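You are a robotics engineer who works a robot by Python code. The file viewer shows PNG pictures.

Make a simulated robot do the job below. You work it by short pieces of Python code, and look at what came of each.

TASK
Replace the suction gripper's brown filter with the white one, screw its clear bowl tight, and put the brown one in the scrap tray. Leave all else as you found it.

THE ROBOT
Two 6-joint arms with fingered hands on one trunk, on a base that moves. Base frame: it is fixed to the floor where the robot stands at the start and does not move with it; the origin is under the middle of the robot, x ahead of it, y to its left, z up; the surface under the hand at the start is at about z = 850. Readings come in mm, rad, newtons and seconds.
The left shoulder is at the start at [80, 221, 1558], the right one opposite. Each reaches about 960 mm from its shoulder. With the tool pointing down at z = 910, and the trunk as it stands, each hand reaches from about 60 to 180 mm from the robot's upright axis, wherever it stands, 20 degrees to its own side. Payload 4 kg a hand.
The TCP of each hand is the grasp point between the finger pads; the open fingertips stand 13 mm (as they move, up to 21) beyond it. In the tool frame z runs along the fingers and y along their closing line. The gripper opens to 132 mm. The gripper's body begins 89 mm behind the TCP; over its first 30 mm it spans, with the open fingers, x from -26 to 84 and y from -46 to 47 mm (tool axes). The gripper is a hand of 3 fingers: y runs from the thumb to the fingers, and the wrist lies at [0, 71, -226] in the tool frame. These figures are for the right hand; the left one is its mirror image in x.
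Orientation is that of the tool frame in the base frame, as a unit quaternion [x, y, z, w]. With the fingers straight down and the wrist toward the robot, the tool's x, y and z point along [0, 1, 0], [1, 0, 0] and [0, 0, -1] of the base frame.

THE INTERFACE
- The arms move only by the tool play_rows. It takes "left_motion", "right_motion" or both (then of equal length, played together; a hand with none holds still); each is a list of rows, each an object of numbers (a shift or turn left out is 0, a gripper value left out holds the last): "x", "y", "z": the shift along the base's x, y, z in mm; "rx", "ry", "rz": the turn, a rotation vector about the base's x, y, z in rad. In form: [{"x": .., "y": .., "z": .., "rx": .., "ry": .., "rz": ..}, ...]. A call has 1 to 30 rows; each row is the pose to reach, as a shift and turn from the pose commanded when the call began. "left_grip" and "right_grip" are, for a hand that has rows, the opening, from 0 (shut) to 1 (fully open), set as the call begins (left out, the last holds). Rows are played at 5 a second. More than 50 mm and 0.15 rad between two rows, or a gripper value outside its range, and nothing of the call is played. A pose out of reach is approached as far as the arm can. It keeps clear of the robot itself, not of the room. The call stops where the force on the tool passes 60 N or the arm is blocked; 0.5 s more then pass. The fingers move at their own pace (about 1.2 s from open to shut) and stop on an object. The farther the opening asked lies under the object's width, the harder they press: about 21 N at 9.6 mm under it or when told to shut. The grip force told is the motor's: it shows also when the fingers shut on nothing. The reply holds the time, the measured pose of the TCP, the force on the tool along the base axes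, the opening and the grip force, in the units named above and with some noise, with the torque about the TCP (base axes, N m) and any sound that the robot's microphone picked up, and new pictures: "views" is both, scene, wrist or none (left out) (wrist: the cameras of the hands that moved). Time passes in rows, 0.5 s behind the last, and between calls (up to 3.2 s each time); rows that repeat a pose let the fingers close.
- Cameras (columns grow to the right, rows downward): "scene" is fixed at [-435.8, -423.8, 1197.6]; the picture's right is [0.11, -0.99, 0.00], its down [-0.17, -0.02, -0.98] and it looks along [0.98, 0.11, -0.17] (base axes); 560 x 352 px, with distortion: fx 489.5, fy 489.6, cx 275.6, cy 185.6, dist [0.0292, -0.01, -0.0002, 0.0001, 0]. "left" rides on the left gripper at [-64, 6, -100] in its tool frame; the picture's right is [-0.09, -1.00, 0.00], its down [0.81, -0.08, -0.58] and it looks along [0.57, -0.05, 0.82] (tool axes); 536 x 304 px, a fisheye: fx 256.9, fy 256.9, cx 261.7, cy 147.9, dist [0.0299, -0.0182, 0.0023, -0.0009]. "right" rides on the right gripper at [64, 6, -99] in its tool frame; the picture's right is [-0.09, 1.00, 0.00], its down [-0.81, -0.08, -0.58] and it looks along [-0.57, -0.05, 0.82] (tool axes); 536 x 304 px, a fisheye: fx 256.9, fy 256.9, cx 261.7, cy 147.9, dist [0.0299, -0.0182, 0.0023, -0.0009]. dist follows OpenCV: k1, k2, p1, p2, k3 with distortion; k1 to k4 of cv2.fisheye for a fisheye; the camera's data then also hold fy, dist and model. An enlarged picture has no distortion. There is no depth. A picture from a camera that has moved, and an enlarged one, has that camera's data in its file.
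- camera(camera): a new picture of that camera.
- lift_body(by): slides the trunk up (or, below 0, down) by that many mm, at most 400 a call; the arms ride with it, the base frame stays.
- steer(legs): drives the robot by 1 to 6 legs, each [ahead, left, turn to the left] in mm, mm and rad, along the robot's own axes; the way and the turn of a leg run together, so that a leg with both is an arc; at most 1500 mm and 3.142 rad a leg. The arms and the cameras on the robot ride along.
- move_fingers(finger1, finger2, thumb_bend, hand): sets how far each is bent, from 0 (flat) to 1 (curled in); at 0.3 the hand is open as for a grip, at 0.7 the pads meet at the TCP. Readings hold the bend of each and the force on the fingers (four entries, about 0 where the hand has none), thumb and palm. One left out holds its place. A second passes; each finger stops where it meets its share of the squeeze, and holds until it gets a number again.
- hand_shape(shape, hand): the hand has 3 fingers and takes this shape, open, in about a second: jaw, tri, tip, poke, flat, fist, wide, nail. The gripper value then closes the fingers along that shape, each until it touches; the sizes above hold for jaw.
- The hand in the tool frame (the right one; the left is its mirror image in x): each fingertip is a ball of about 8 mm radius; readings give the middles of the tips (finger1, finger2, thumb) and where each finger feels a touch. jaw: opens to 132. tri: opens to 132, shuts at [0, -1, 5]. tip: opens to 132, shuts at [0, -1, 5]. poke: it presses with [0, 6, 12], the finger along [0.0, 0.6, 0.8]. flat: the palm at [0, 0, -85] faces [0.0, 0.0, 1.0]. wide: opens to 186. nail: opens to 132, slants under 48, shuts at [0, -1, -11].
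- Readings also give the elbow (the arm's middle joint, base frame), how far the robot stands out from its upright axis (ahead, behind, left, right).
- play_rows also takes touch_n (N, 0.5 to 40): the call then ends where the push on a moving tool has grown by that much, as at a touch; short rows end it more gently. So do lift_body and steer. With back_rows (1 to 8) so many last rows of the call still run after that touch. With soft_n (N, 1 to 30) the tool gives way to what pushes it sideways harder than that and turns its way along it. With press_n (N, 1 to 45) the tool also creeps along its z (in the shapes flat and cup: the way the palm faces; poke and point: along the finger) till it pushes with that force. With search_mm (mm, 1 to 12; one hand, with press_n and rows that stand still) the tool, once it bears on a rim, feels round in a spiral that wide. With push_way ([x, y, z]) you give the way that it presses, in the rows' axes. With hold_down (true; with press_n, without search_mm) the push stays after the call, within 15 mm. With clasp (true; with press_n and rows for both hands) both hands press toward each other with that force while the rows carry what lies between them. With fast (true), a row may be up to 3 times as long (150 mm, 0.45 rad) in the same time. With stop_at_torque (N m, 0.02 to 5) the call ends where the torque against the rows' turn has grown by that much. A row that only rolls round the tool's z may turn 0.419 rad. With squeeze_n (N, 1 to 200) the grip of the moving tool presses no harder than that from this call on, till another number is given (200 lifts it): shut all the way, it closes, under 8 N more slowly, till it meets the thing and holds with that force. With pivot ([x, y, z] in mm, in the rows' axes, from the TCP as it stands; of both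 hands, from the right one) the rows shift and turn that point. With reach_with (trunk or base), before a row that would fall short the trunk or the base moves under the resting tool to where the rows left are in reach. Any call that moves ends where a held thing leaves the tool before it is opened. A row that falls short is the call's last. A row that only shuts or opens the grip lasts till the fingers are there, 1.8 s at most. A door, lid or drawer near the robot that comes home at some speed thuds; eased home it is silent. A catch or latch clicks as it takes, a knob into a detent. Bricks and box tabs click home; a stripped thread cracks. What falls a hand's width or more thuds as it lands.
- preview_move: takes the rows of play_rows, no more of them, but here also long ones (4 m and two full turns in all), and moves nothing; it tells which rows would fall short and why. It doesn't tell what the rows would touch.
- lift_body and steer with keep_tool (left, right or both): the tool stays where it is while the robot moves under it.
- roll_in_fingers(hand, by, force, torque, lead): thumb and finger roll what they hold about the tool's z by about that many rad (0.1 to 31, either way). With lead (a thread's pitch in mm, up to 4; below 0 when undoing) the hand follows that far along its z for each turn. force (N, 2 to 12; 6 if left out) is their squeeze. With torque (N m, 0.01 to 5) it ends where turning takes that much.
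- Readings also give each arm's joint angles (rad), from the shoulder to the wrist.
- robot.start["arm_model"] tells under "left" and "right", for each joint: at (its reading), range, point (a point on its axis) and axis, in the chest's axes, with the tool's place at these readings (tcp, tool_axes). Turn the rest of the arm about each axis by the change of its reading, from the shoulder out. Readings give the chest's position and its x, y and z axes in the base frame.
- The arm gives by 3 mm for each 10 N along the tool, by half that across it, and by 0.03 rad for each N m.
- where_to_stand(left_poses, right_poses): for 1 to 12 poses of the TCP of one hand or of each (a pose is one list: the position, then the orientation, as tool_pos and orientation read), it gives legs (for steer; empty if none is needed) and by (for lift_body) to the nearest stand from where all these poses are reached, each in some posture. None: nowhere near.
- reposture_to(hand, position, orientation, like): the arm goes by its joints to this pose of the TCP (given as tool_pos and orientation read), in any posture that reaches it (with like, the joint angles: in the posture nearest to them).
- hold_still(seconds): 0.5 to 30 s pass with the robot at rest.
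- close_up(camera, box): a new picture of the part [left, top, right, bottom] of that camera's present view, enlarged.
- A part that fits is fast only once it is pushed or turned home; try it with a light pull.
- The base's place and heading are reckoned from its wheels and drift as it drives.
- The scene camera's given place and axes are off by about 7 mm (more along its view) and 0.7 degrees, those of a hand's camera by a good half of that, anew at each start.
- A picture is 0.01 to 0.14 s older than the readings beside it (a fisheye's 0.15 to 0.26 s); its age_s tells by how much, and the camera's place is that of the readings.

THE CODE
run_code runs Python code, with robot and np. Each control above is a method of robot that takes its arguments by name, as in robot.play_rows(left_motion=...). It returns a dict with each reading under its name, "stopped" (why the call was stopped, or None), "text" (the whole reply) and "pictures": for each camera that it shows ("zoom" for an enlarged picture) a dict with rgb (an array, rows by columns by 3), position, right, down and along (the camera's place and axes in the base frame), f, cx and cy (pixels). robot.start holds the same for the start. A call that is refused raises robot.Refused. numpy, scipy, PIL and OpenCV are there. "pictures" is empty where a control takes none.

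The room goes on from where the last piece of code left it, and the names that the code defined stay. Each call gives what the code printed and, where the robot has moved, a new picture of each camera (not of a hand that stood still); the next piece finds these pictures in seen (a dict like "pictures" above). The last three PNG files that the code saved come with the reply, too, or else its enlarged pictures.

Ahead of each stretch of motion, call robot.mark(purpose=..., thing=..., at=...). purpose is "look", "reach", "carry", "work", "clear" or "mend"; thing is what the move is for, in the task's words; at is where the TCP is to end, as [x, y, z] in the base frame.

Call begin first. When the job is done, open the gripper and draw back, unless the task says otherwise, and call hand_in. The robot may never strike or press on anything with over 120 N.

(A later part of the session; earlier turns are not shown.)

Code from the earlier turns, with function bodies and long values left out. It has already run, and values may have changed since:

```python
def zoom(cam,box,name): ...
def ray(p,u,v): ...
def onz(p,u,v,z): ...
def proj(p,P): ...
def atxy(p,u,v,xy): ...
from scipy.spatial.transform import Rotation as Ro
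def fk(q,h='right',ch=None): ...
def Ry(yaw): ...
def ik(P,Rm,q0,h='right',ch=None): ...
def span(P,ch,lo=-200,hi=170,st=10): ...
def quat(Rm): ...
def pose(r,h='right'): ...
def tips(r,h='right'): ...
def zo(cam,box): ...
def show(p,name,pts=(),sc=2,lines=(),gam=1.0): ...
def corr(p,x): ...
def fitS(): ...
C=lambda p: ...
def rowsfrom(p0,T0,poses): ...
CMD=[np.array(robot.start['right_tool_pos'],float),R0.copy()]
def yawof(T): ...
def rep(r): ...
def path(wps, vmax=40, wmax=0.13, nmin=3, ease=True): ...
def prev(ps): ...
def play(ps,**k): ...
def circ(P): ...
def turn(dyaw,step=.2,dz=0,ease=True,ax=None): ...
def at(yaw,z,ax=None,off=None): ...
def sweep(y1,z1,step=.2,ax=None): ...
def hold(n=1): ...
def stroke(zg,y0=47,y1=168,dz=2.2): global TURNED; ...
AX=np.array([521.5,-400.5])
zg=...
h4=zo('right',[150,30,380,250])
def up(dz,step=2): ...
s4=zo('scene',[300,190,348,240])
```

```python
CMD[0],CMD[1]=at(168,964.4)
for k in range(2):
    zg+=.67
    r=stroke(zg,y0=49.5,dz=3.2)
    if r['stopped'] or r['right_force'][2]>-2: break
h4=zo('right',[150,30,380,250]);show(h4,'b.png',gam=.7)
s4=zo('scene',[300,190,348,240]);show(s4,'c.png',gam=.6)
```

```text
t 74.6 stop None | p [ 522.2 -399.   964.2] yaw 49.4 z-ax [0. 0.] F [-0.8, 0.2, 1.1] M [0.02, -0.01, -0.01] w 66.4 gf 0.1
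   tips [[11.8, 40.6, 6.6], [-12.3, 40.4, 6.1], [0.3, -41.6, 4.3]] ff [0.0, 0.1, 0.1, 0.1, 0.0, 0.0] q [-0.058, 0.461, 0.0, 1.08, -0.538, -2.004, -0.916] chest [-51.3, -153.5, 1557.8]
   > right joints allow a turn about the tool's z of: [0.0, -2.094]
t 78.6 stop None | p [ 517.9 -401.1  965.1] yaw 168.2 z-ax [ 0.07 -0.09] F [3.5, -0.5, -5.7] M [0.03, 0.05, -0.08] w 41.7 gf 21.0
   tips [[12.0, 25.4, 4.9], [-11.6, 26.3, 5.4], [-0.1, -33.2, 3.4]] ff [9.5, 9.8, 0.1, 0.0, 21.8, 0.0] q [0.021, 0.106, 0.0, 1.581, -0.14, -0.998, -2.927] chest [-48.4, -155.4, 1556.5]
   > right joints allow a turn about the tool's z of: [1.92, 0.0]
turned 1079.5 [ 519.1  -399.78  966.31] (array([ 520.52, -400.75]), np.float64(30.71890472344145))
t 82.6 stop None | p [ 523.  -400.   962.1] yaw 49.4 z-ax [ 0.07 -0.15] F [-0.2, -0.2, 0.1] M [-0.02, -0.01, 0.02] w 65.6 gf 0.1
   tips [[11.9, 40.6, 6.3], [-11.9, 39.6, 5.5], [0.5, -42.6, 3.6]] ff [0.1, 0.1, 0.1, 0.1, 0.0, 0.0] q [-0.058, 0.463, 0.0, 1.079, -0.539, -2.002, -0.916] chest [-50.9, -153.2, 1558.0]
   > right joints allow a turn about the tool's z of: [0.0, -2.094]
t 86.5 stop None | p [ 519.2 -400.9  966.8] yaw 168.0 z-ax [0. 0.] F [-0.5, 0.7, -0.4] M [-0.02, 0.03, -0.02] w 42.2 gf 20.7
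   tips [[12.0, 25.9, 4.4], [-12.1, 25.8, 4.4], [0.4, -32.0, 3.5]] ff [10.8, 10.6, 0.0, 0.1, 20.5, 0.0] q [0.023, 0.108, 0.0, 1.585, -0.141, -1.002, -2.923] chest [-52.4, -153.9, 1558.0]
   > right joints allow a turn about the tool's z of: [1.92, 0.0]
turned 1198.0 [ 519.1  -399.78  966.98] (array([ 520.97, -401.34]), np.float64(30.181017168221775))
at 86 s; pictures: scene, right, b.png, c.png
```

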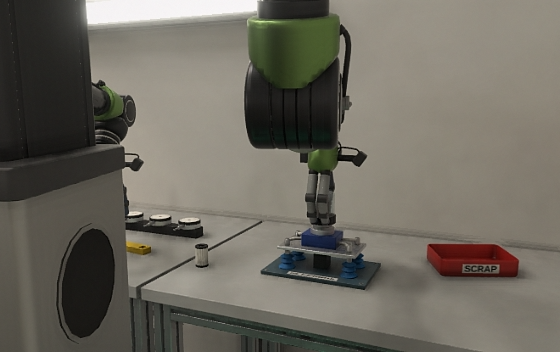

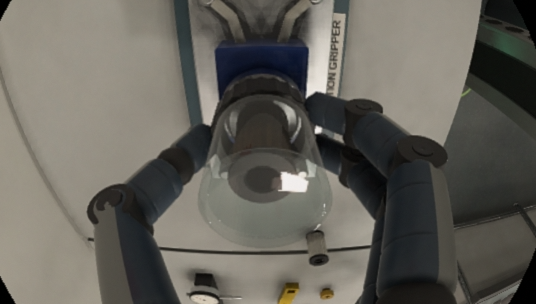

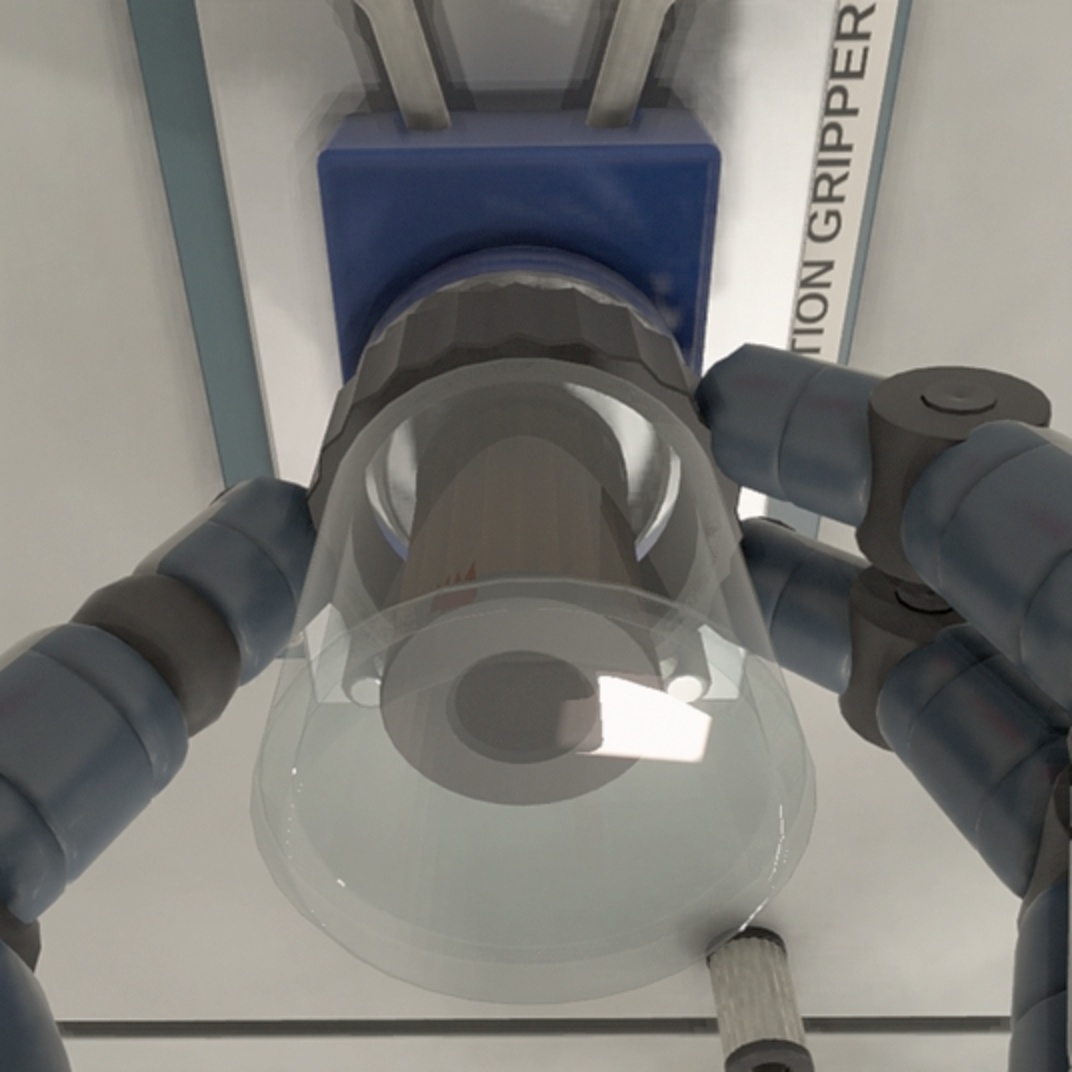

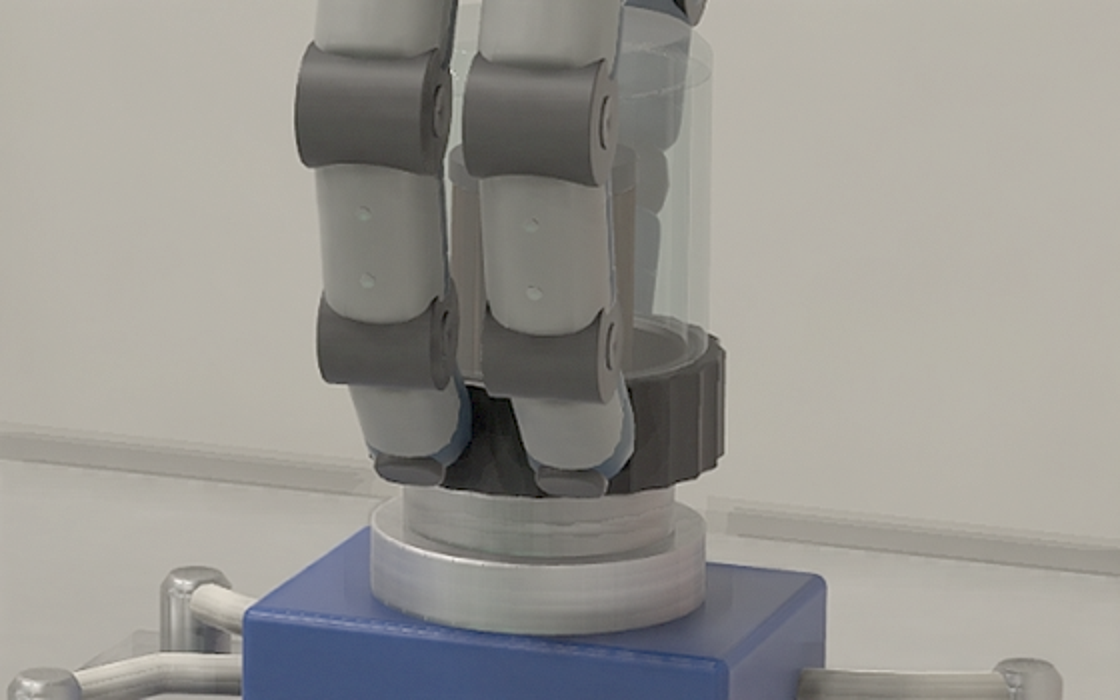

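```python
def play(ps,**k):
    p0=CMD[0].copy()
    r=robot.play_rows(right_motion=rowsfrom(CMD[0],CMD[1],ps),**k)
    if r['stopped'] is None: CMD[0],CMD[1]=np.array(ps[-1][0],float),ps[-1][1]
    else:
        p,T=pose(r);best=None;pts=[(p0,CMD[1])]+list(ps)
        for a,b in zip(pts[:-1],pts[1:]):
            rv=Ro.from_matrix(b[1]@a[1].T).as_rotvec()
            for s in np.linspace(0,1,41):
                P=a[0]+s*(np.array(b[0])-a[0]);Q=Ro.from_rotvec(rv*s).as_matrix()@a[1]
                e=np.linalg.norm(P-p)**2+(200*Ro.from_matrix(Q@T.T).magnitude())**2
                if best is None or e<best[0]: best=(e,P,Q)
        CMD[0],CMD[1]=best[1],best[2]
    rep(r);print('   cmd',CMD[0],'%.1f'%yawof(CMD[1]));return r
def go(ps,**k):
    t=robot.preview_move(right_motion=rowsfrom(CMD[0],CMD[1],ps))['text']
    if not t.startswith('every row'): print('NOT PLAYED',t);raise SystemExit
    return play(ps,**k)
FREE=(CMD[0].copy(),CMD[1].copy());hfree=h4;sfree=s4
x0,y0=519.1,-399.3
ps=[(np.array([x0,y0,z]),CMD[1]) for z in(970,976,985,996,1008,1020)]
keep=list(CMD);CMD[0]=ps[-1][0]
ps2=path([(x0-3,y0+2,1031,168),(470,-370,1032,168),(412,-337,975,168),(400,-330,915,168),(400,-330,886,168)],vmax=28)
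CMD[0]=keep[0];ps+=ps2[1:]
print(np.array([p for p,_ in ps]))
robot.mark(purpose='carry',thing='clear bowl',at=[400,-330,874])
r=go(ps)
s5=zo('scene',[300,190,348,240]);show(s5,'c.png',gam=.6)
s6=zo('scene',[250,230,330,310]);show(s6,'b.png',gam=.6)
```

```text
[[ 519.1  -399.3   970.  ]
 [ 519.1  -399.3   976.  ]
 [ 519.1  -399.3   985.  ]
 [ 519.1  -399.3   996.  ]
 [ 519.1  -399.3  1008.  ]
 [ 519.1  -399.3  1020.  ]
 [ 501.8  -388.62 1031.69]
 [ 478.31 -374.83 1031.98]
 [ 455.29 -361.55 1027.76]
 [ 435.96 -350.58 1012.2 ]
 [ 420.37 -341.77  991.74]
 [ 409.46 -335.53  967.68]
 [ 402.75 -331.61  941.6 ]
 [ 400.   -330.    914.6 ]
 [ 400.   -330.    895.53]
 [ 400.   -330.    886.  ]]
t 90.1 stop None | p [ 399.5 -330.3  887.5] yaw 167.9 z-ax [-0.13  0.34] F [0.2, -0.3, -0.6] M [0.07, -0.03, 0.0] w 42.2 gf 20.6
   tips [[12.0, 25.9, 4.4], [-12.1, 25.8, 4.4], [0.4, -32.0, 3.5]] ff [11.1, 10.7, 0.0, 0.0, 20.5, 0.1] q [-0.192, -0.173, 0.0, 1.655, -0.335, -0.85, -2.597] chest [-52.9, -153.8, 1558.0]
   > right joints allow a turn about the tool's z of: [2.094, -0.175]
   cmd [ 400. -330.  886.] 168.0
at 90 s; pictures: scene, right, c.png, b.png
```

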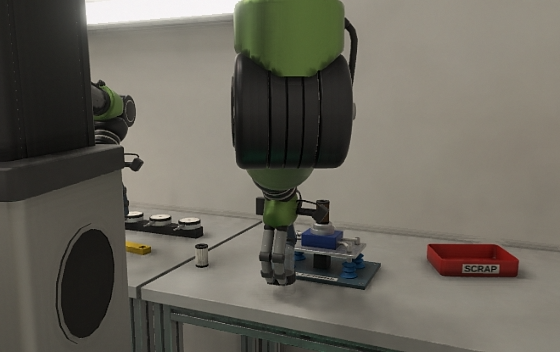

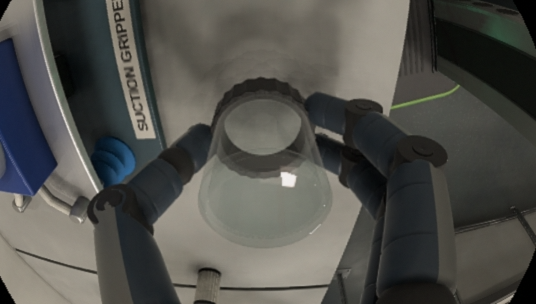

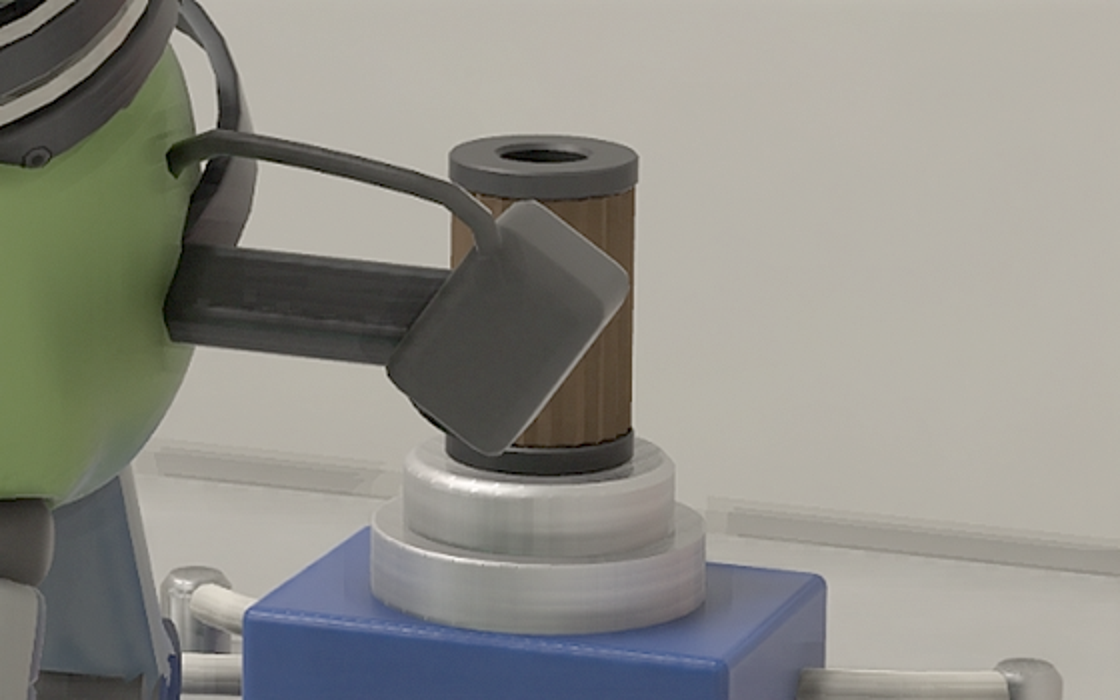

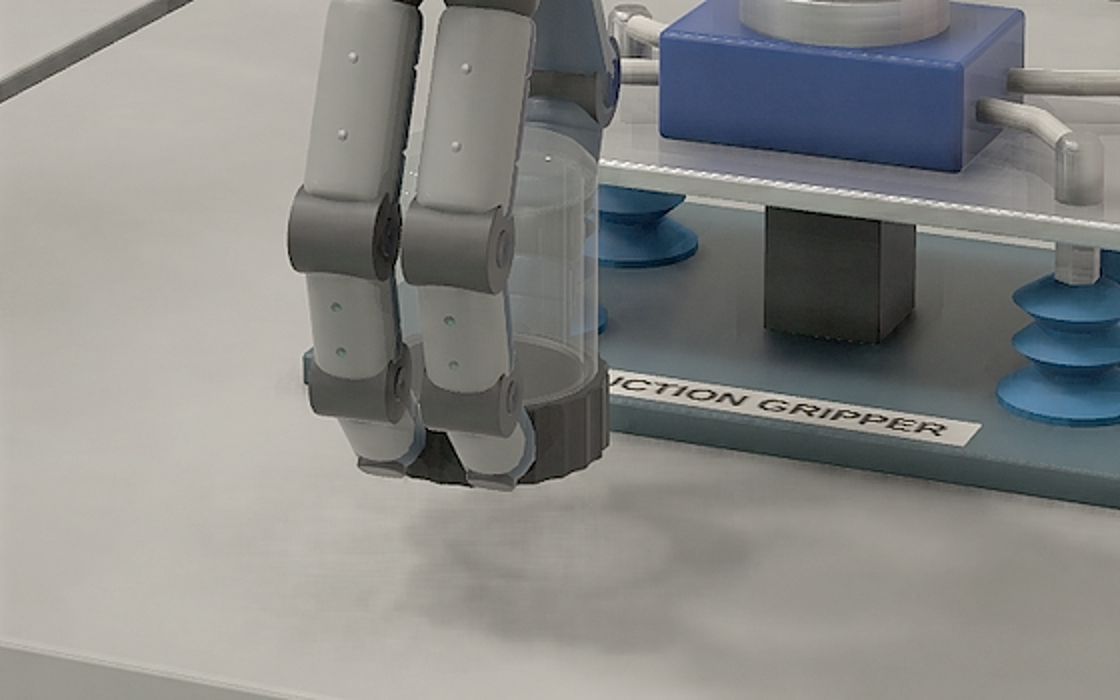

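```python
ps=[(np.array([400,-330,z]),CMD[1]) for z in(881,876,872.5,870.5,869,867.5,866,864.5,863)]
r=play(ps,touch_n=2.5)
s6=zo('scene',[250,240,310,300]);show(s6,'b.png',gam=.6)
```

```text
t 92.5 stop stopped in row 9 (right hand): the force on the tool changed by as much as was asked; the commanded pose now lies on the row's line, as far along as the tool got | p [ 399.2 -329.6  866.3] yaw 167.9 z-ax [-0.13  0.34] F [-0.8, 0.9, 0.3] M [-0.02, 0.01, 0.04] w 42.7 gf 21.0
   tips [[12.0, 25.9, 4.4], [-12.1, 25.8, 4.4], [0.4, -33.0, 2.9]] ff [11.6, 11.2, 0.0, 0.1, 21.3, 0.0] q [-0.192, -0.161, 0.0, 1.581, -0.354, -0.794, -2.571] chest [-52.8, -153.8, 1558.0]
   > right joints allow a turn about the tool's z of: [2.269, -0.175]
   > stopped in row 9 (right hand): the force on the tool changed by as much as was asked; the commanded pose now lies on the row's line, as far along as the tool got
   cmd [ 400.  -330.   866.3] 168.0
at 93 s; pictures: scene, right, b.png
```

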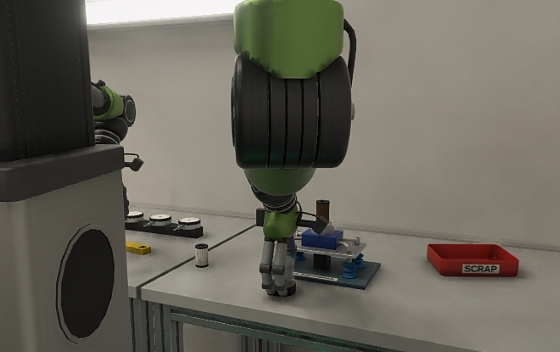

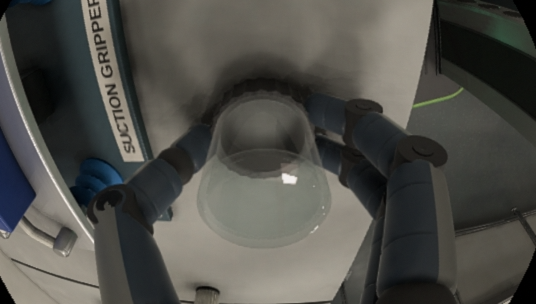

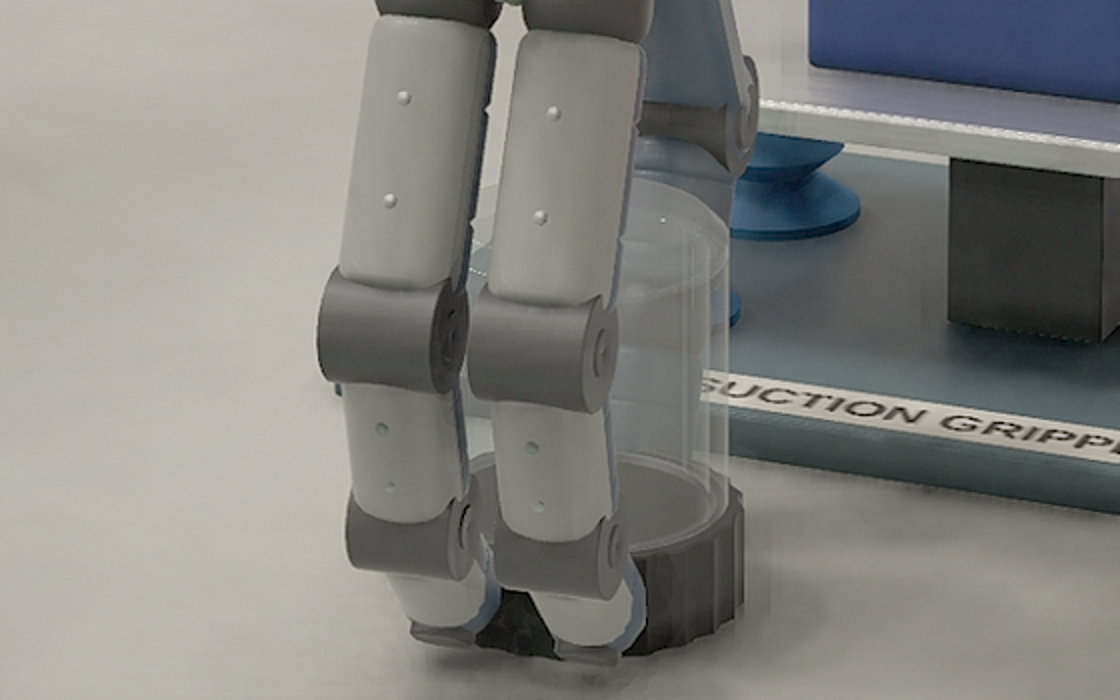

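```python
BOWL=(CMD[0].copy(),CMD[1].copy())
robot.mark(purpose='clear',thing='clear bowl',at=[400,-330,940])
ps=hold()+[(np.array([400,-330,z]),CMD[1]) for z in(873,890,915,940)]
P,T=at(140,985,off=np.array([0,0.]))
keep=list(CMD);CMD[0]=ps[-1][0]
ps2=path([(412,-337,980,162),(448,-358,1015,153),(495,-385,1025,144),(P[0]-2,P[1]+1,1012,140),(P[0],P[1],985,140)],vmax=26,ease=False)
CMD[0]=keep[0]
ps2=ps2[:-1]+[(P+[0,0,7],T),(P,T)]
print(np.array([p for p,_ in ps2]))
r=go(ps+ps2,right_grip=.52)
s5=zo('scene',[300,190,348,240]);show(s5,'c.png',gam=.6)
h5=zo('right',[150,30,380,250]);show(h5,'b.png',[[AX[0],AX[1],994]],gam=.7)
```

```text
[[ 404.97 -332.9   962.9 ]
 [ 414.2  -338.28  983.96]
 [ 428.05 -346.38 1001.27]
 [ 445.28 -356.43 1013.84]
 [ 464.97 -367.74 1020.46]
 [ 485.21 -379.32 1024.41]
 [ 505.4  -391.15 1022.79]
 [ 520.11 -399.81 1008.59]
 [ 521.5  -400.5   992.  ]
 [ 521.5  -400.5   985.  ]]
t 96.9 stop None | p [ 520.7 -400.9  984.6] yaw 140.1 z-ax [0.21 0.1 ] F [0.7, 0.2, -0.1] M [0.01, 0.01, 0.02] w 68.1 gf 0.2
   tips [[12.5, 41.8, 5.3], [-12.0, 42.0, 5.3], [0.0, -42.4, 3.7]] ff [0.0, 0.0, 0.1, 0.0, 0.1, 0.0] q [-0.047, 0.155, 0.0, 1.576, -0.48, -1.215, -2.347] chest [-52.3, -153.8, 1558.0]
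   > right joints allow a turn about the tool's z of: [1.396, -0.524]
   cmd [ 521.5 -400.5  985. ] 140.0
at 97 s; pictures: scene, right, c.png, b.png
```

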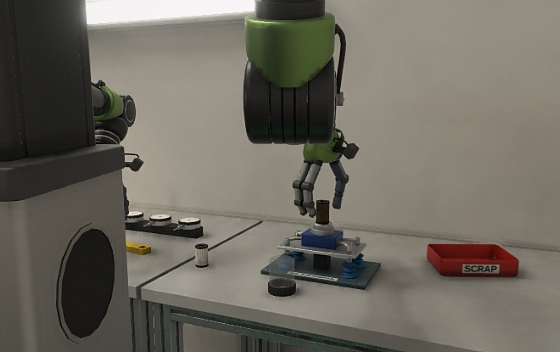

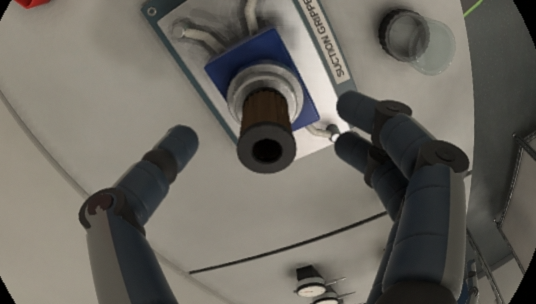

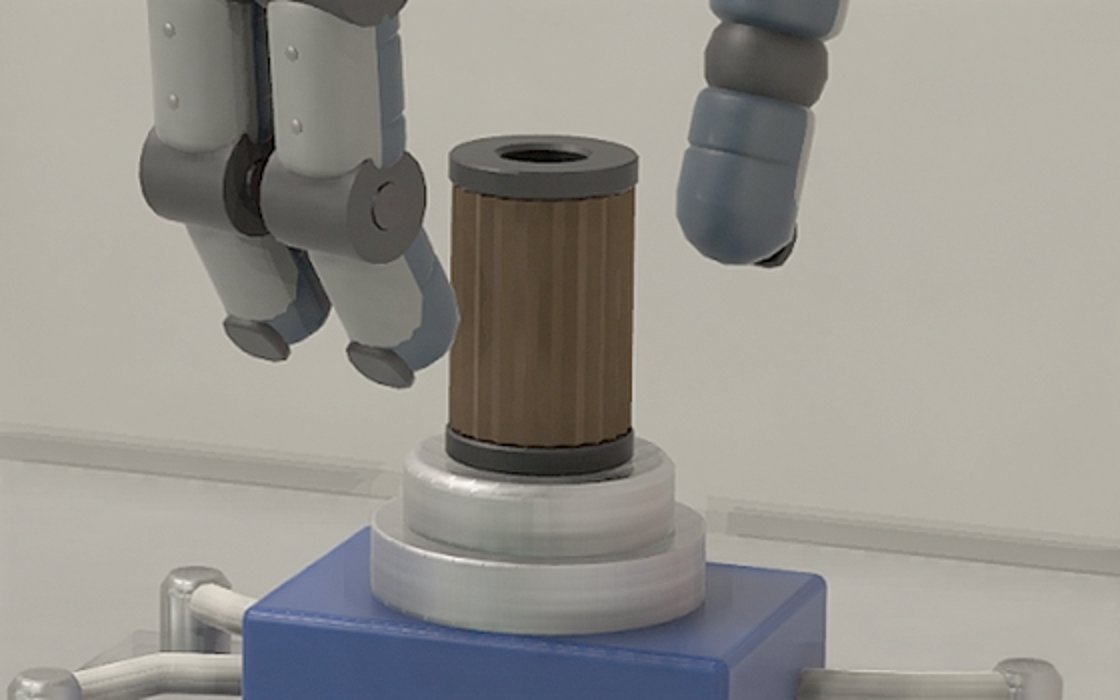

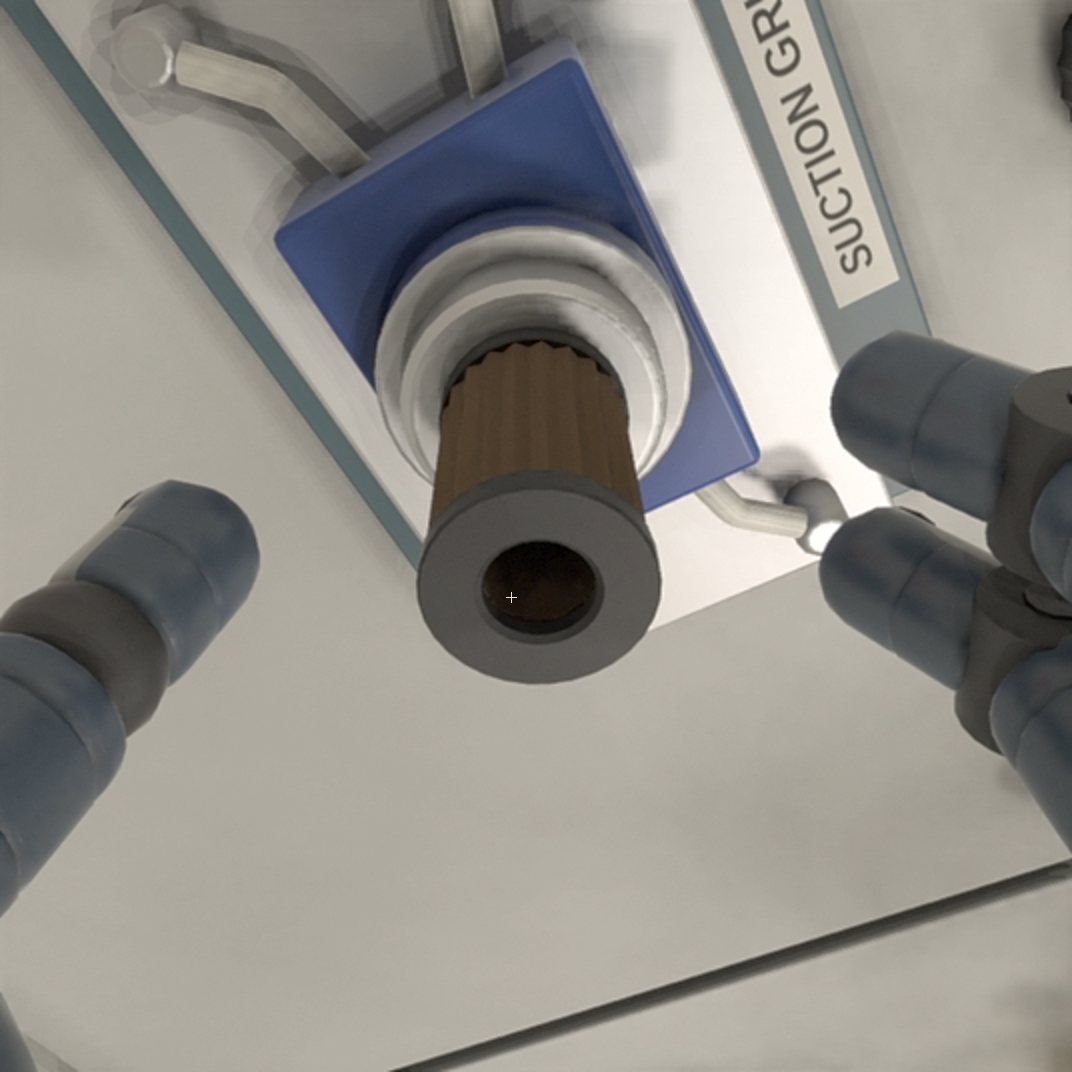

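```python
SEAT=(CMD[0].copy(),CMD[1].copy());hseat=h5;sseat=s5
robot.mark(purpose='reach',thing='brown filter',at=list(CMD[0]))
r=play(hold(),right_grip=0,squeeze_n=15)
print(r['right_touch'],circ(r['right_fingertips']))
hseat2=zo('right',[150,30,380,250]);show(hseat2,'a.png',gam=.7)
robot.mark(purpose='work',thing='brown filter',at=list(CMD[0]+[0,0,32]))
if r['right_grip_force']>10:
    r=play([(CMD[0]+[0,0,z],CMD[1]) for z in(1.5,4,7,11,16,22,28,32)],touch_n=20)
s5=zo('scene',[300,190,348,240]);show(s5,'c.png',gam=.6)
h5=zo('right',[150,30,380,250]);show(h5,'b.png',gam=.7)
```

```text
t 99.5 stop None | p [ 520.2 -401.8  983.3] yaw 140.1 z-ax [0.21 0.1 ] F [1.5, 0.4, 0.7] M [-0.01, -0.01, -0.01] w 16.3 gf 10.3
   tips [[11.4, 14.4, 5.2], [-11.9, 13.9, 4.3], [-0.3, -16.6, 4.2]] ff [4.1, 5.9, 0.1, 0.0, 11.0, 0.1] q [-0.047, 0.154, 0.0, 1.581, -0.48, -1.215, -2.349] chest [-50.8, -153.9, 1557.5]
   > right joints allow a turn about the tool's z of: [1.396, -0.524]
   cmd [ 521.5 -400.5  985. ] 140.0
[[7.6, 11.8, 4.5], [-8.5, 9.7, 5.2], [0.3, -11.4, 4.3]] (array([0.03, 0.98]), np.float64(17.58553100174302))
t 101.7 stop None | p [ 520.4 -400.3 1016.9] yaw 140.1 z-ax [0.21 0.1 ] F [0.3, 0.5, 0.2] M [0.01, 0.02, 0.01] w 16.2 gf 10.4
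   tips [[11.4, 14.4, 5.2], [-11.9, 13.9, 4.3], [-0.3, -16.6, 4.2]] ff [4.7, 6.1, 0.1, 0.0, 10.4, 0.1] q [-0.047, 0.162, 0.0, 1.662, -0.466, -1.297, -2.393] chest [-51.1, -153.5, 1559.1]
   > right joints allow a turn about the tool's z of: [1.222, -0.524]
   cmd [ 521.5 -400.5 1017. ] 140.0
at 102 s; pictures: scene, right, a.png, c.png, b.png
```

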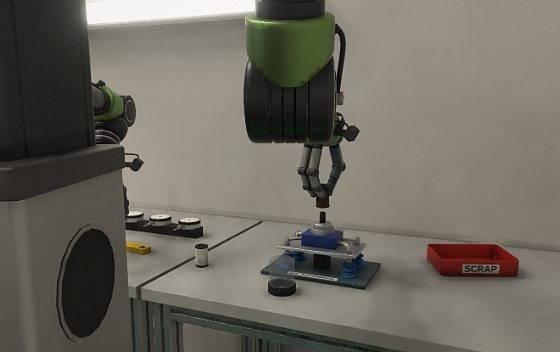

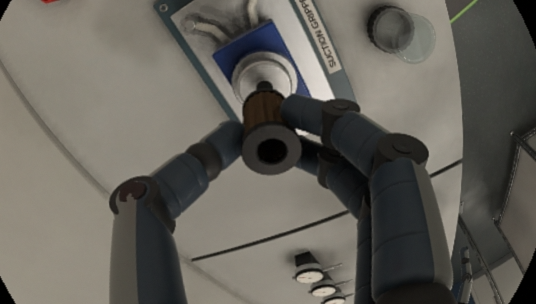

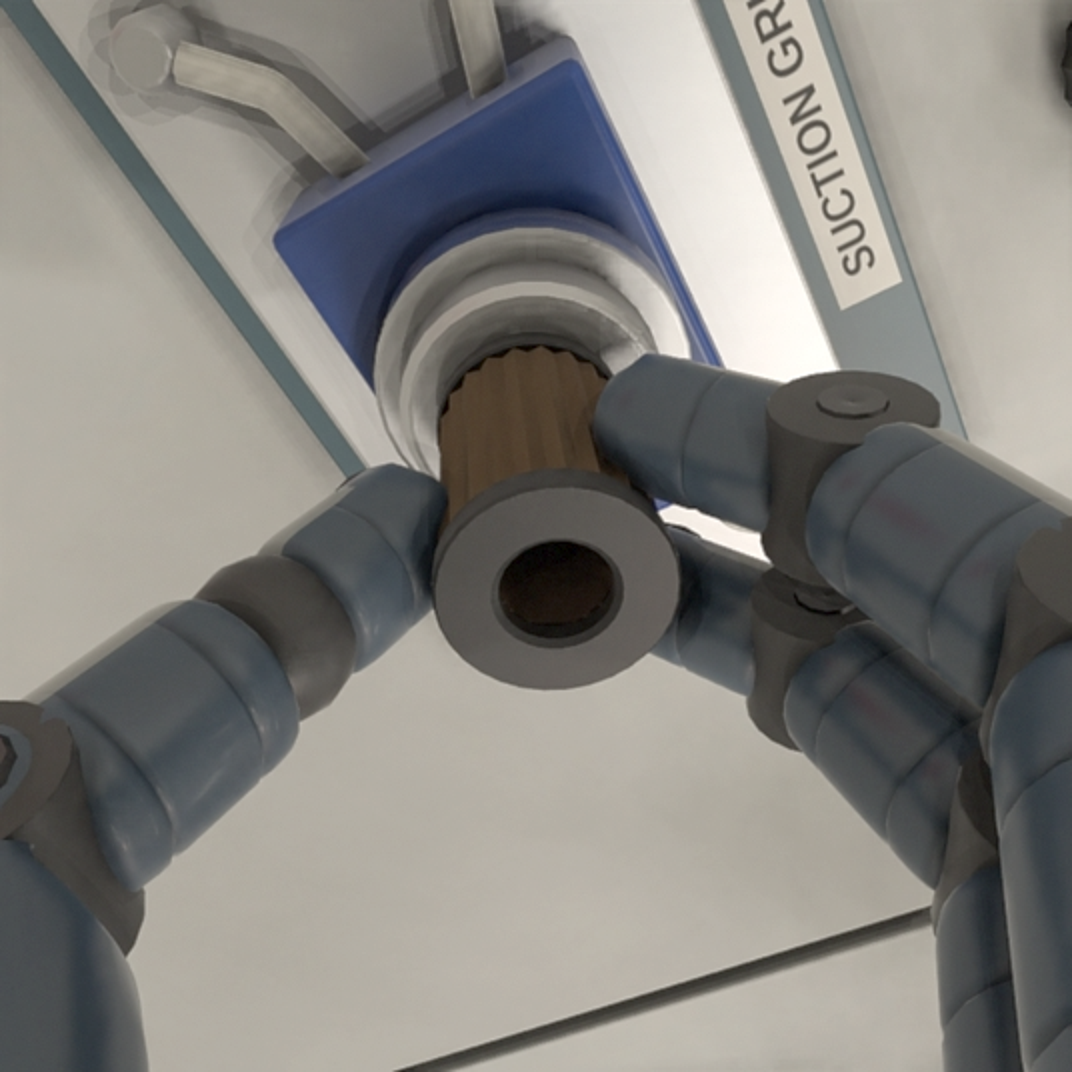

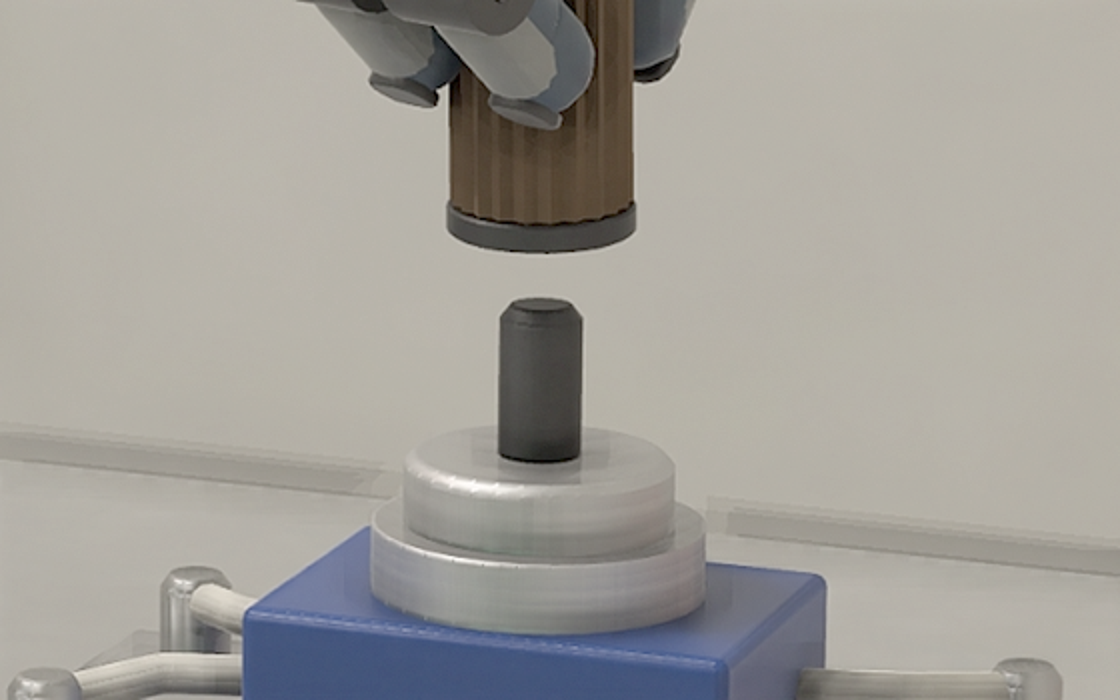

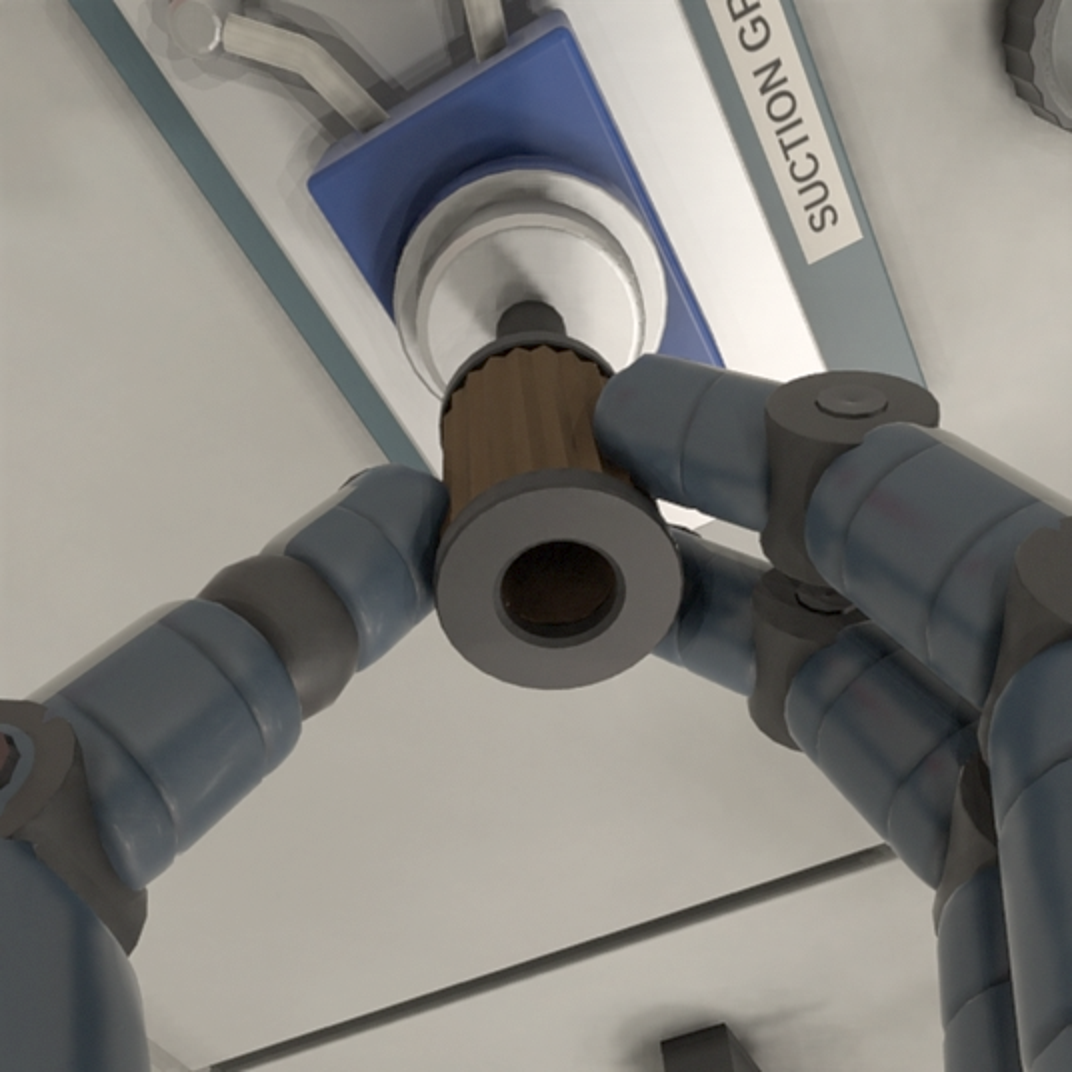

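```python
HOVER=(CMD[0].copy(),CMD[1].copy());hhov=h5;shov=s5
ps=path([(530,-450,1018,140),(556,-620,975,140),(566,-685,935,140),(567,-690,905,140)],vmax=40)
print(robot.preview_move(right_motion=rowsfrom(CMD[0],CMD[1],ps+[(np.array([567,-690,882.]),ps[-1][1])]))['text'])
robot.mark(purpose='carry',thing='brown filter',at=[567,-690,887])
r=go(ps)
s7=zo('scene',[410,200,550,300]);show(s7,'c.png',gam=.7)
```

```text
every row is in reach
right fingertips at the last pose, as now bent (base frame): [[547.0, -689.0, 876.0], [564.0, -672.0, 876.0], [580.0, -701.0, 877.0]]
t 104.5 stop None | p [ 567.9 -690.3  901.5] yaw 140.1 z-ax [0.06 0.15] F [0.8, -1.2, -0.8] M [0.0, 0.03, 0.04] w 15.6 gf 10.5
   tips [[12.2, 14.1, 3.9], [-11.9, 13.9, 4.3], [0.9, -17.5, 4.5]] ff [5.2, 6.4, 0.1, 0.0, 10.1, 0.0] q [0.504, 0.583, 0.0, 0.693, -0.213, -0.593, -2.813] chest [-52.6, -155.5, 1558.0]
   > right joints allow a turn about the tool's z of: [0.524, 0.0]
   cmd [ 567. -690.  905.] 140.0
at 105 s; pictures: scene, right, c.png
```

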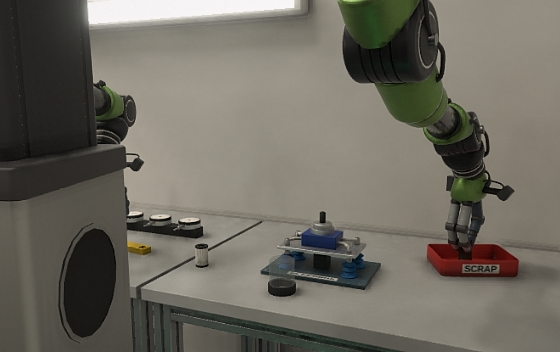

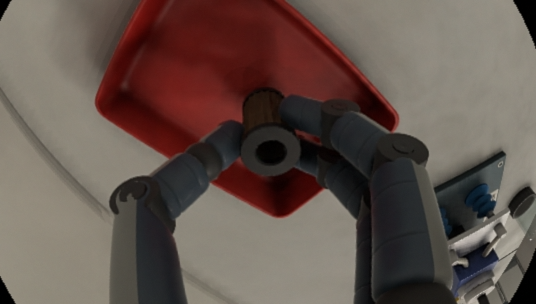

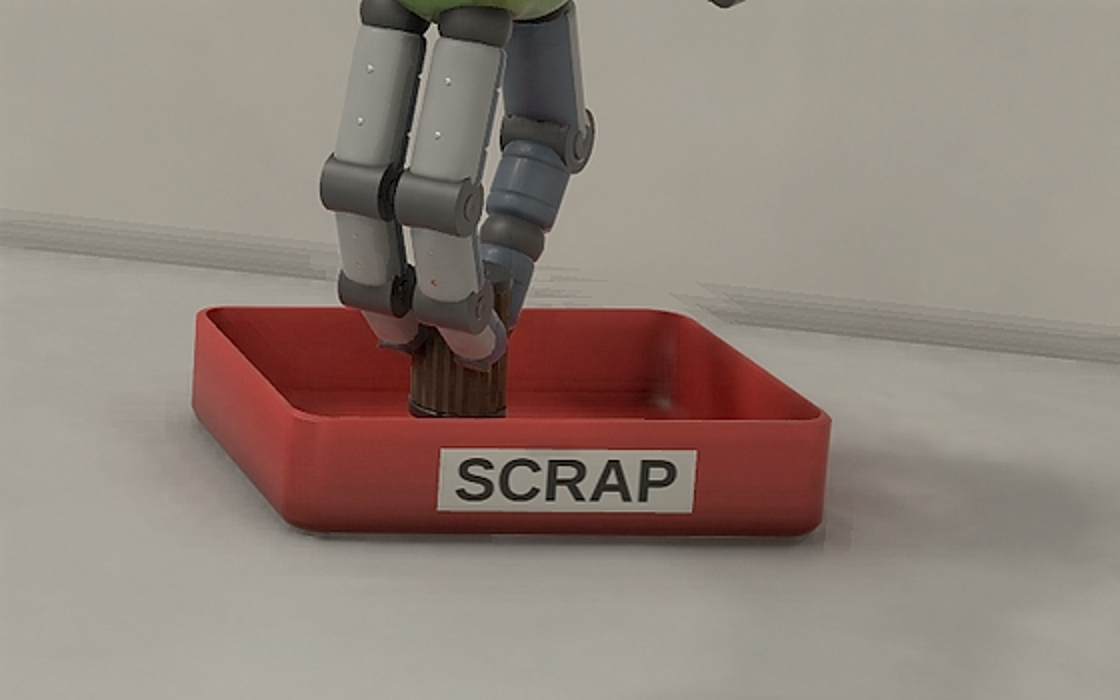

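```python
r=play([(np.array([567,-690,z]),CMD[1]) for z in(900,895,891,888.5,886.5,884.5,883,881.5)],touch_n=2)
if r['stopped']:
    robot.mark(purpose='clear',thing='brown filter',at=[567,-690,925])
    z=CMD[0][2]
    ps=hold()+[(np.array([567,-690,zz]),CMD[1]) for zz in(z+7,z+22,925)]
    keep=list(CMD);CMD[0]=ps[-1][0]
    ps2=path([(560,-650,965,141),(535,-520,1005,143),(515,-400,1012,143),(512,-270,995,142),(519,-175,955,140),(520.5,-152,922,140)],vmax=45,ease=False)
    CMD[0]=keep[0]
    last=ps2[-1];ps2=ps2[:-1]+[(last[0]*.7+ps2[-2][0]*.3,last[1]),last]
    r=go(ps+ps2,right_grip=.42)
    h6=zo('right',[150,30,380,250]);show(h6,'b.png',[[520.5,-152,894]],gam=.7)
    s7=zo('scene',[410,200,550,300]);show(s7,'a.png',gam=.7)
    s8=zo('scene',[170,215,235,280]);show(s8,'c.png',gam=.7)
```

```text
t 106.2 stop stopped in row 6 (right hand): the force on the tool changed by as much as was asked; the commanded pose now lies on the row's line, as far along as the tool got | p [ 566.8 -691.4  888. ] yaw 140.1 z-ax [0.06 0.15] F [-0.1, 0.3, 1.3] M [0.02, 0.01, -0.02] w 15.9 gf 12.2
   tips [[12.2, 14.1, 3.9], [-11.9, 13.9, 4.3], [0.9, -17.5, 4.5]] ff [6.1, 7.5, 0.0, 0.0, 11.7, 0.0] q [0.506, 0.63, 0.0, 0.562, -0.243, -0.511, -2.78] chest [-51.1, -155.9, 1558.7]
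   > right joints allow a turn about the tool's z of: [0.349, 0.0]
   > stopped in row 6 (right hand): the force on the tool changed by as much as was asked; the commanded pose now lies on the row's line, as far along as the tool got
   cmd [ 567. -690.  888.] 140.0
t 112.2 stop None | p [ 521.  -152.9  923.7] yaw 140.2 z-ax [-0.1   0.21] F [0.3, -0.6, 0.1] M [-0.01, 0.02, 0.01] w 54.8 gf 0.1
   tips [[11.8, 34.8, 5.1], [-11.5, 34.8, 5.3], [0.4, -36.2, 4.1]] ff [0.1, 0.0, 0.0, 0.0, 0.1, 0.0] q [-0.545, 0.391, 0.0, 1.07, -0.686, -1.271, -1.756] chest [-51.1, -153.9, 1558.4]
   > right joints allow a turn about the tool's z of: [1.222, -1.047]
   cmd [ 520.5 -152.   922. ] 140.0
at 112 s; pictures: scene, right, b.png, a.png, c.png
```

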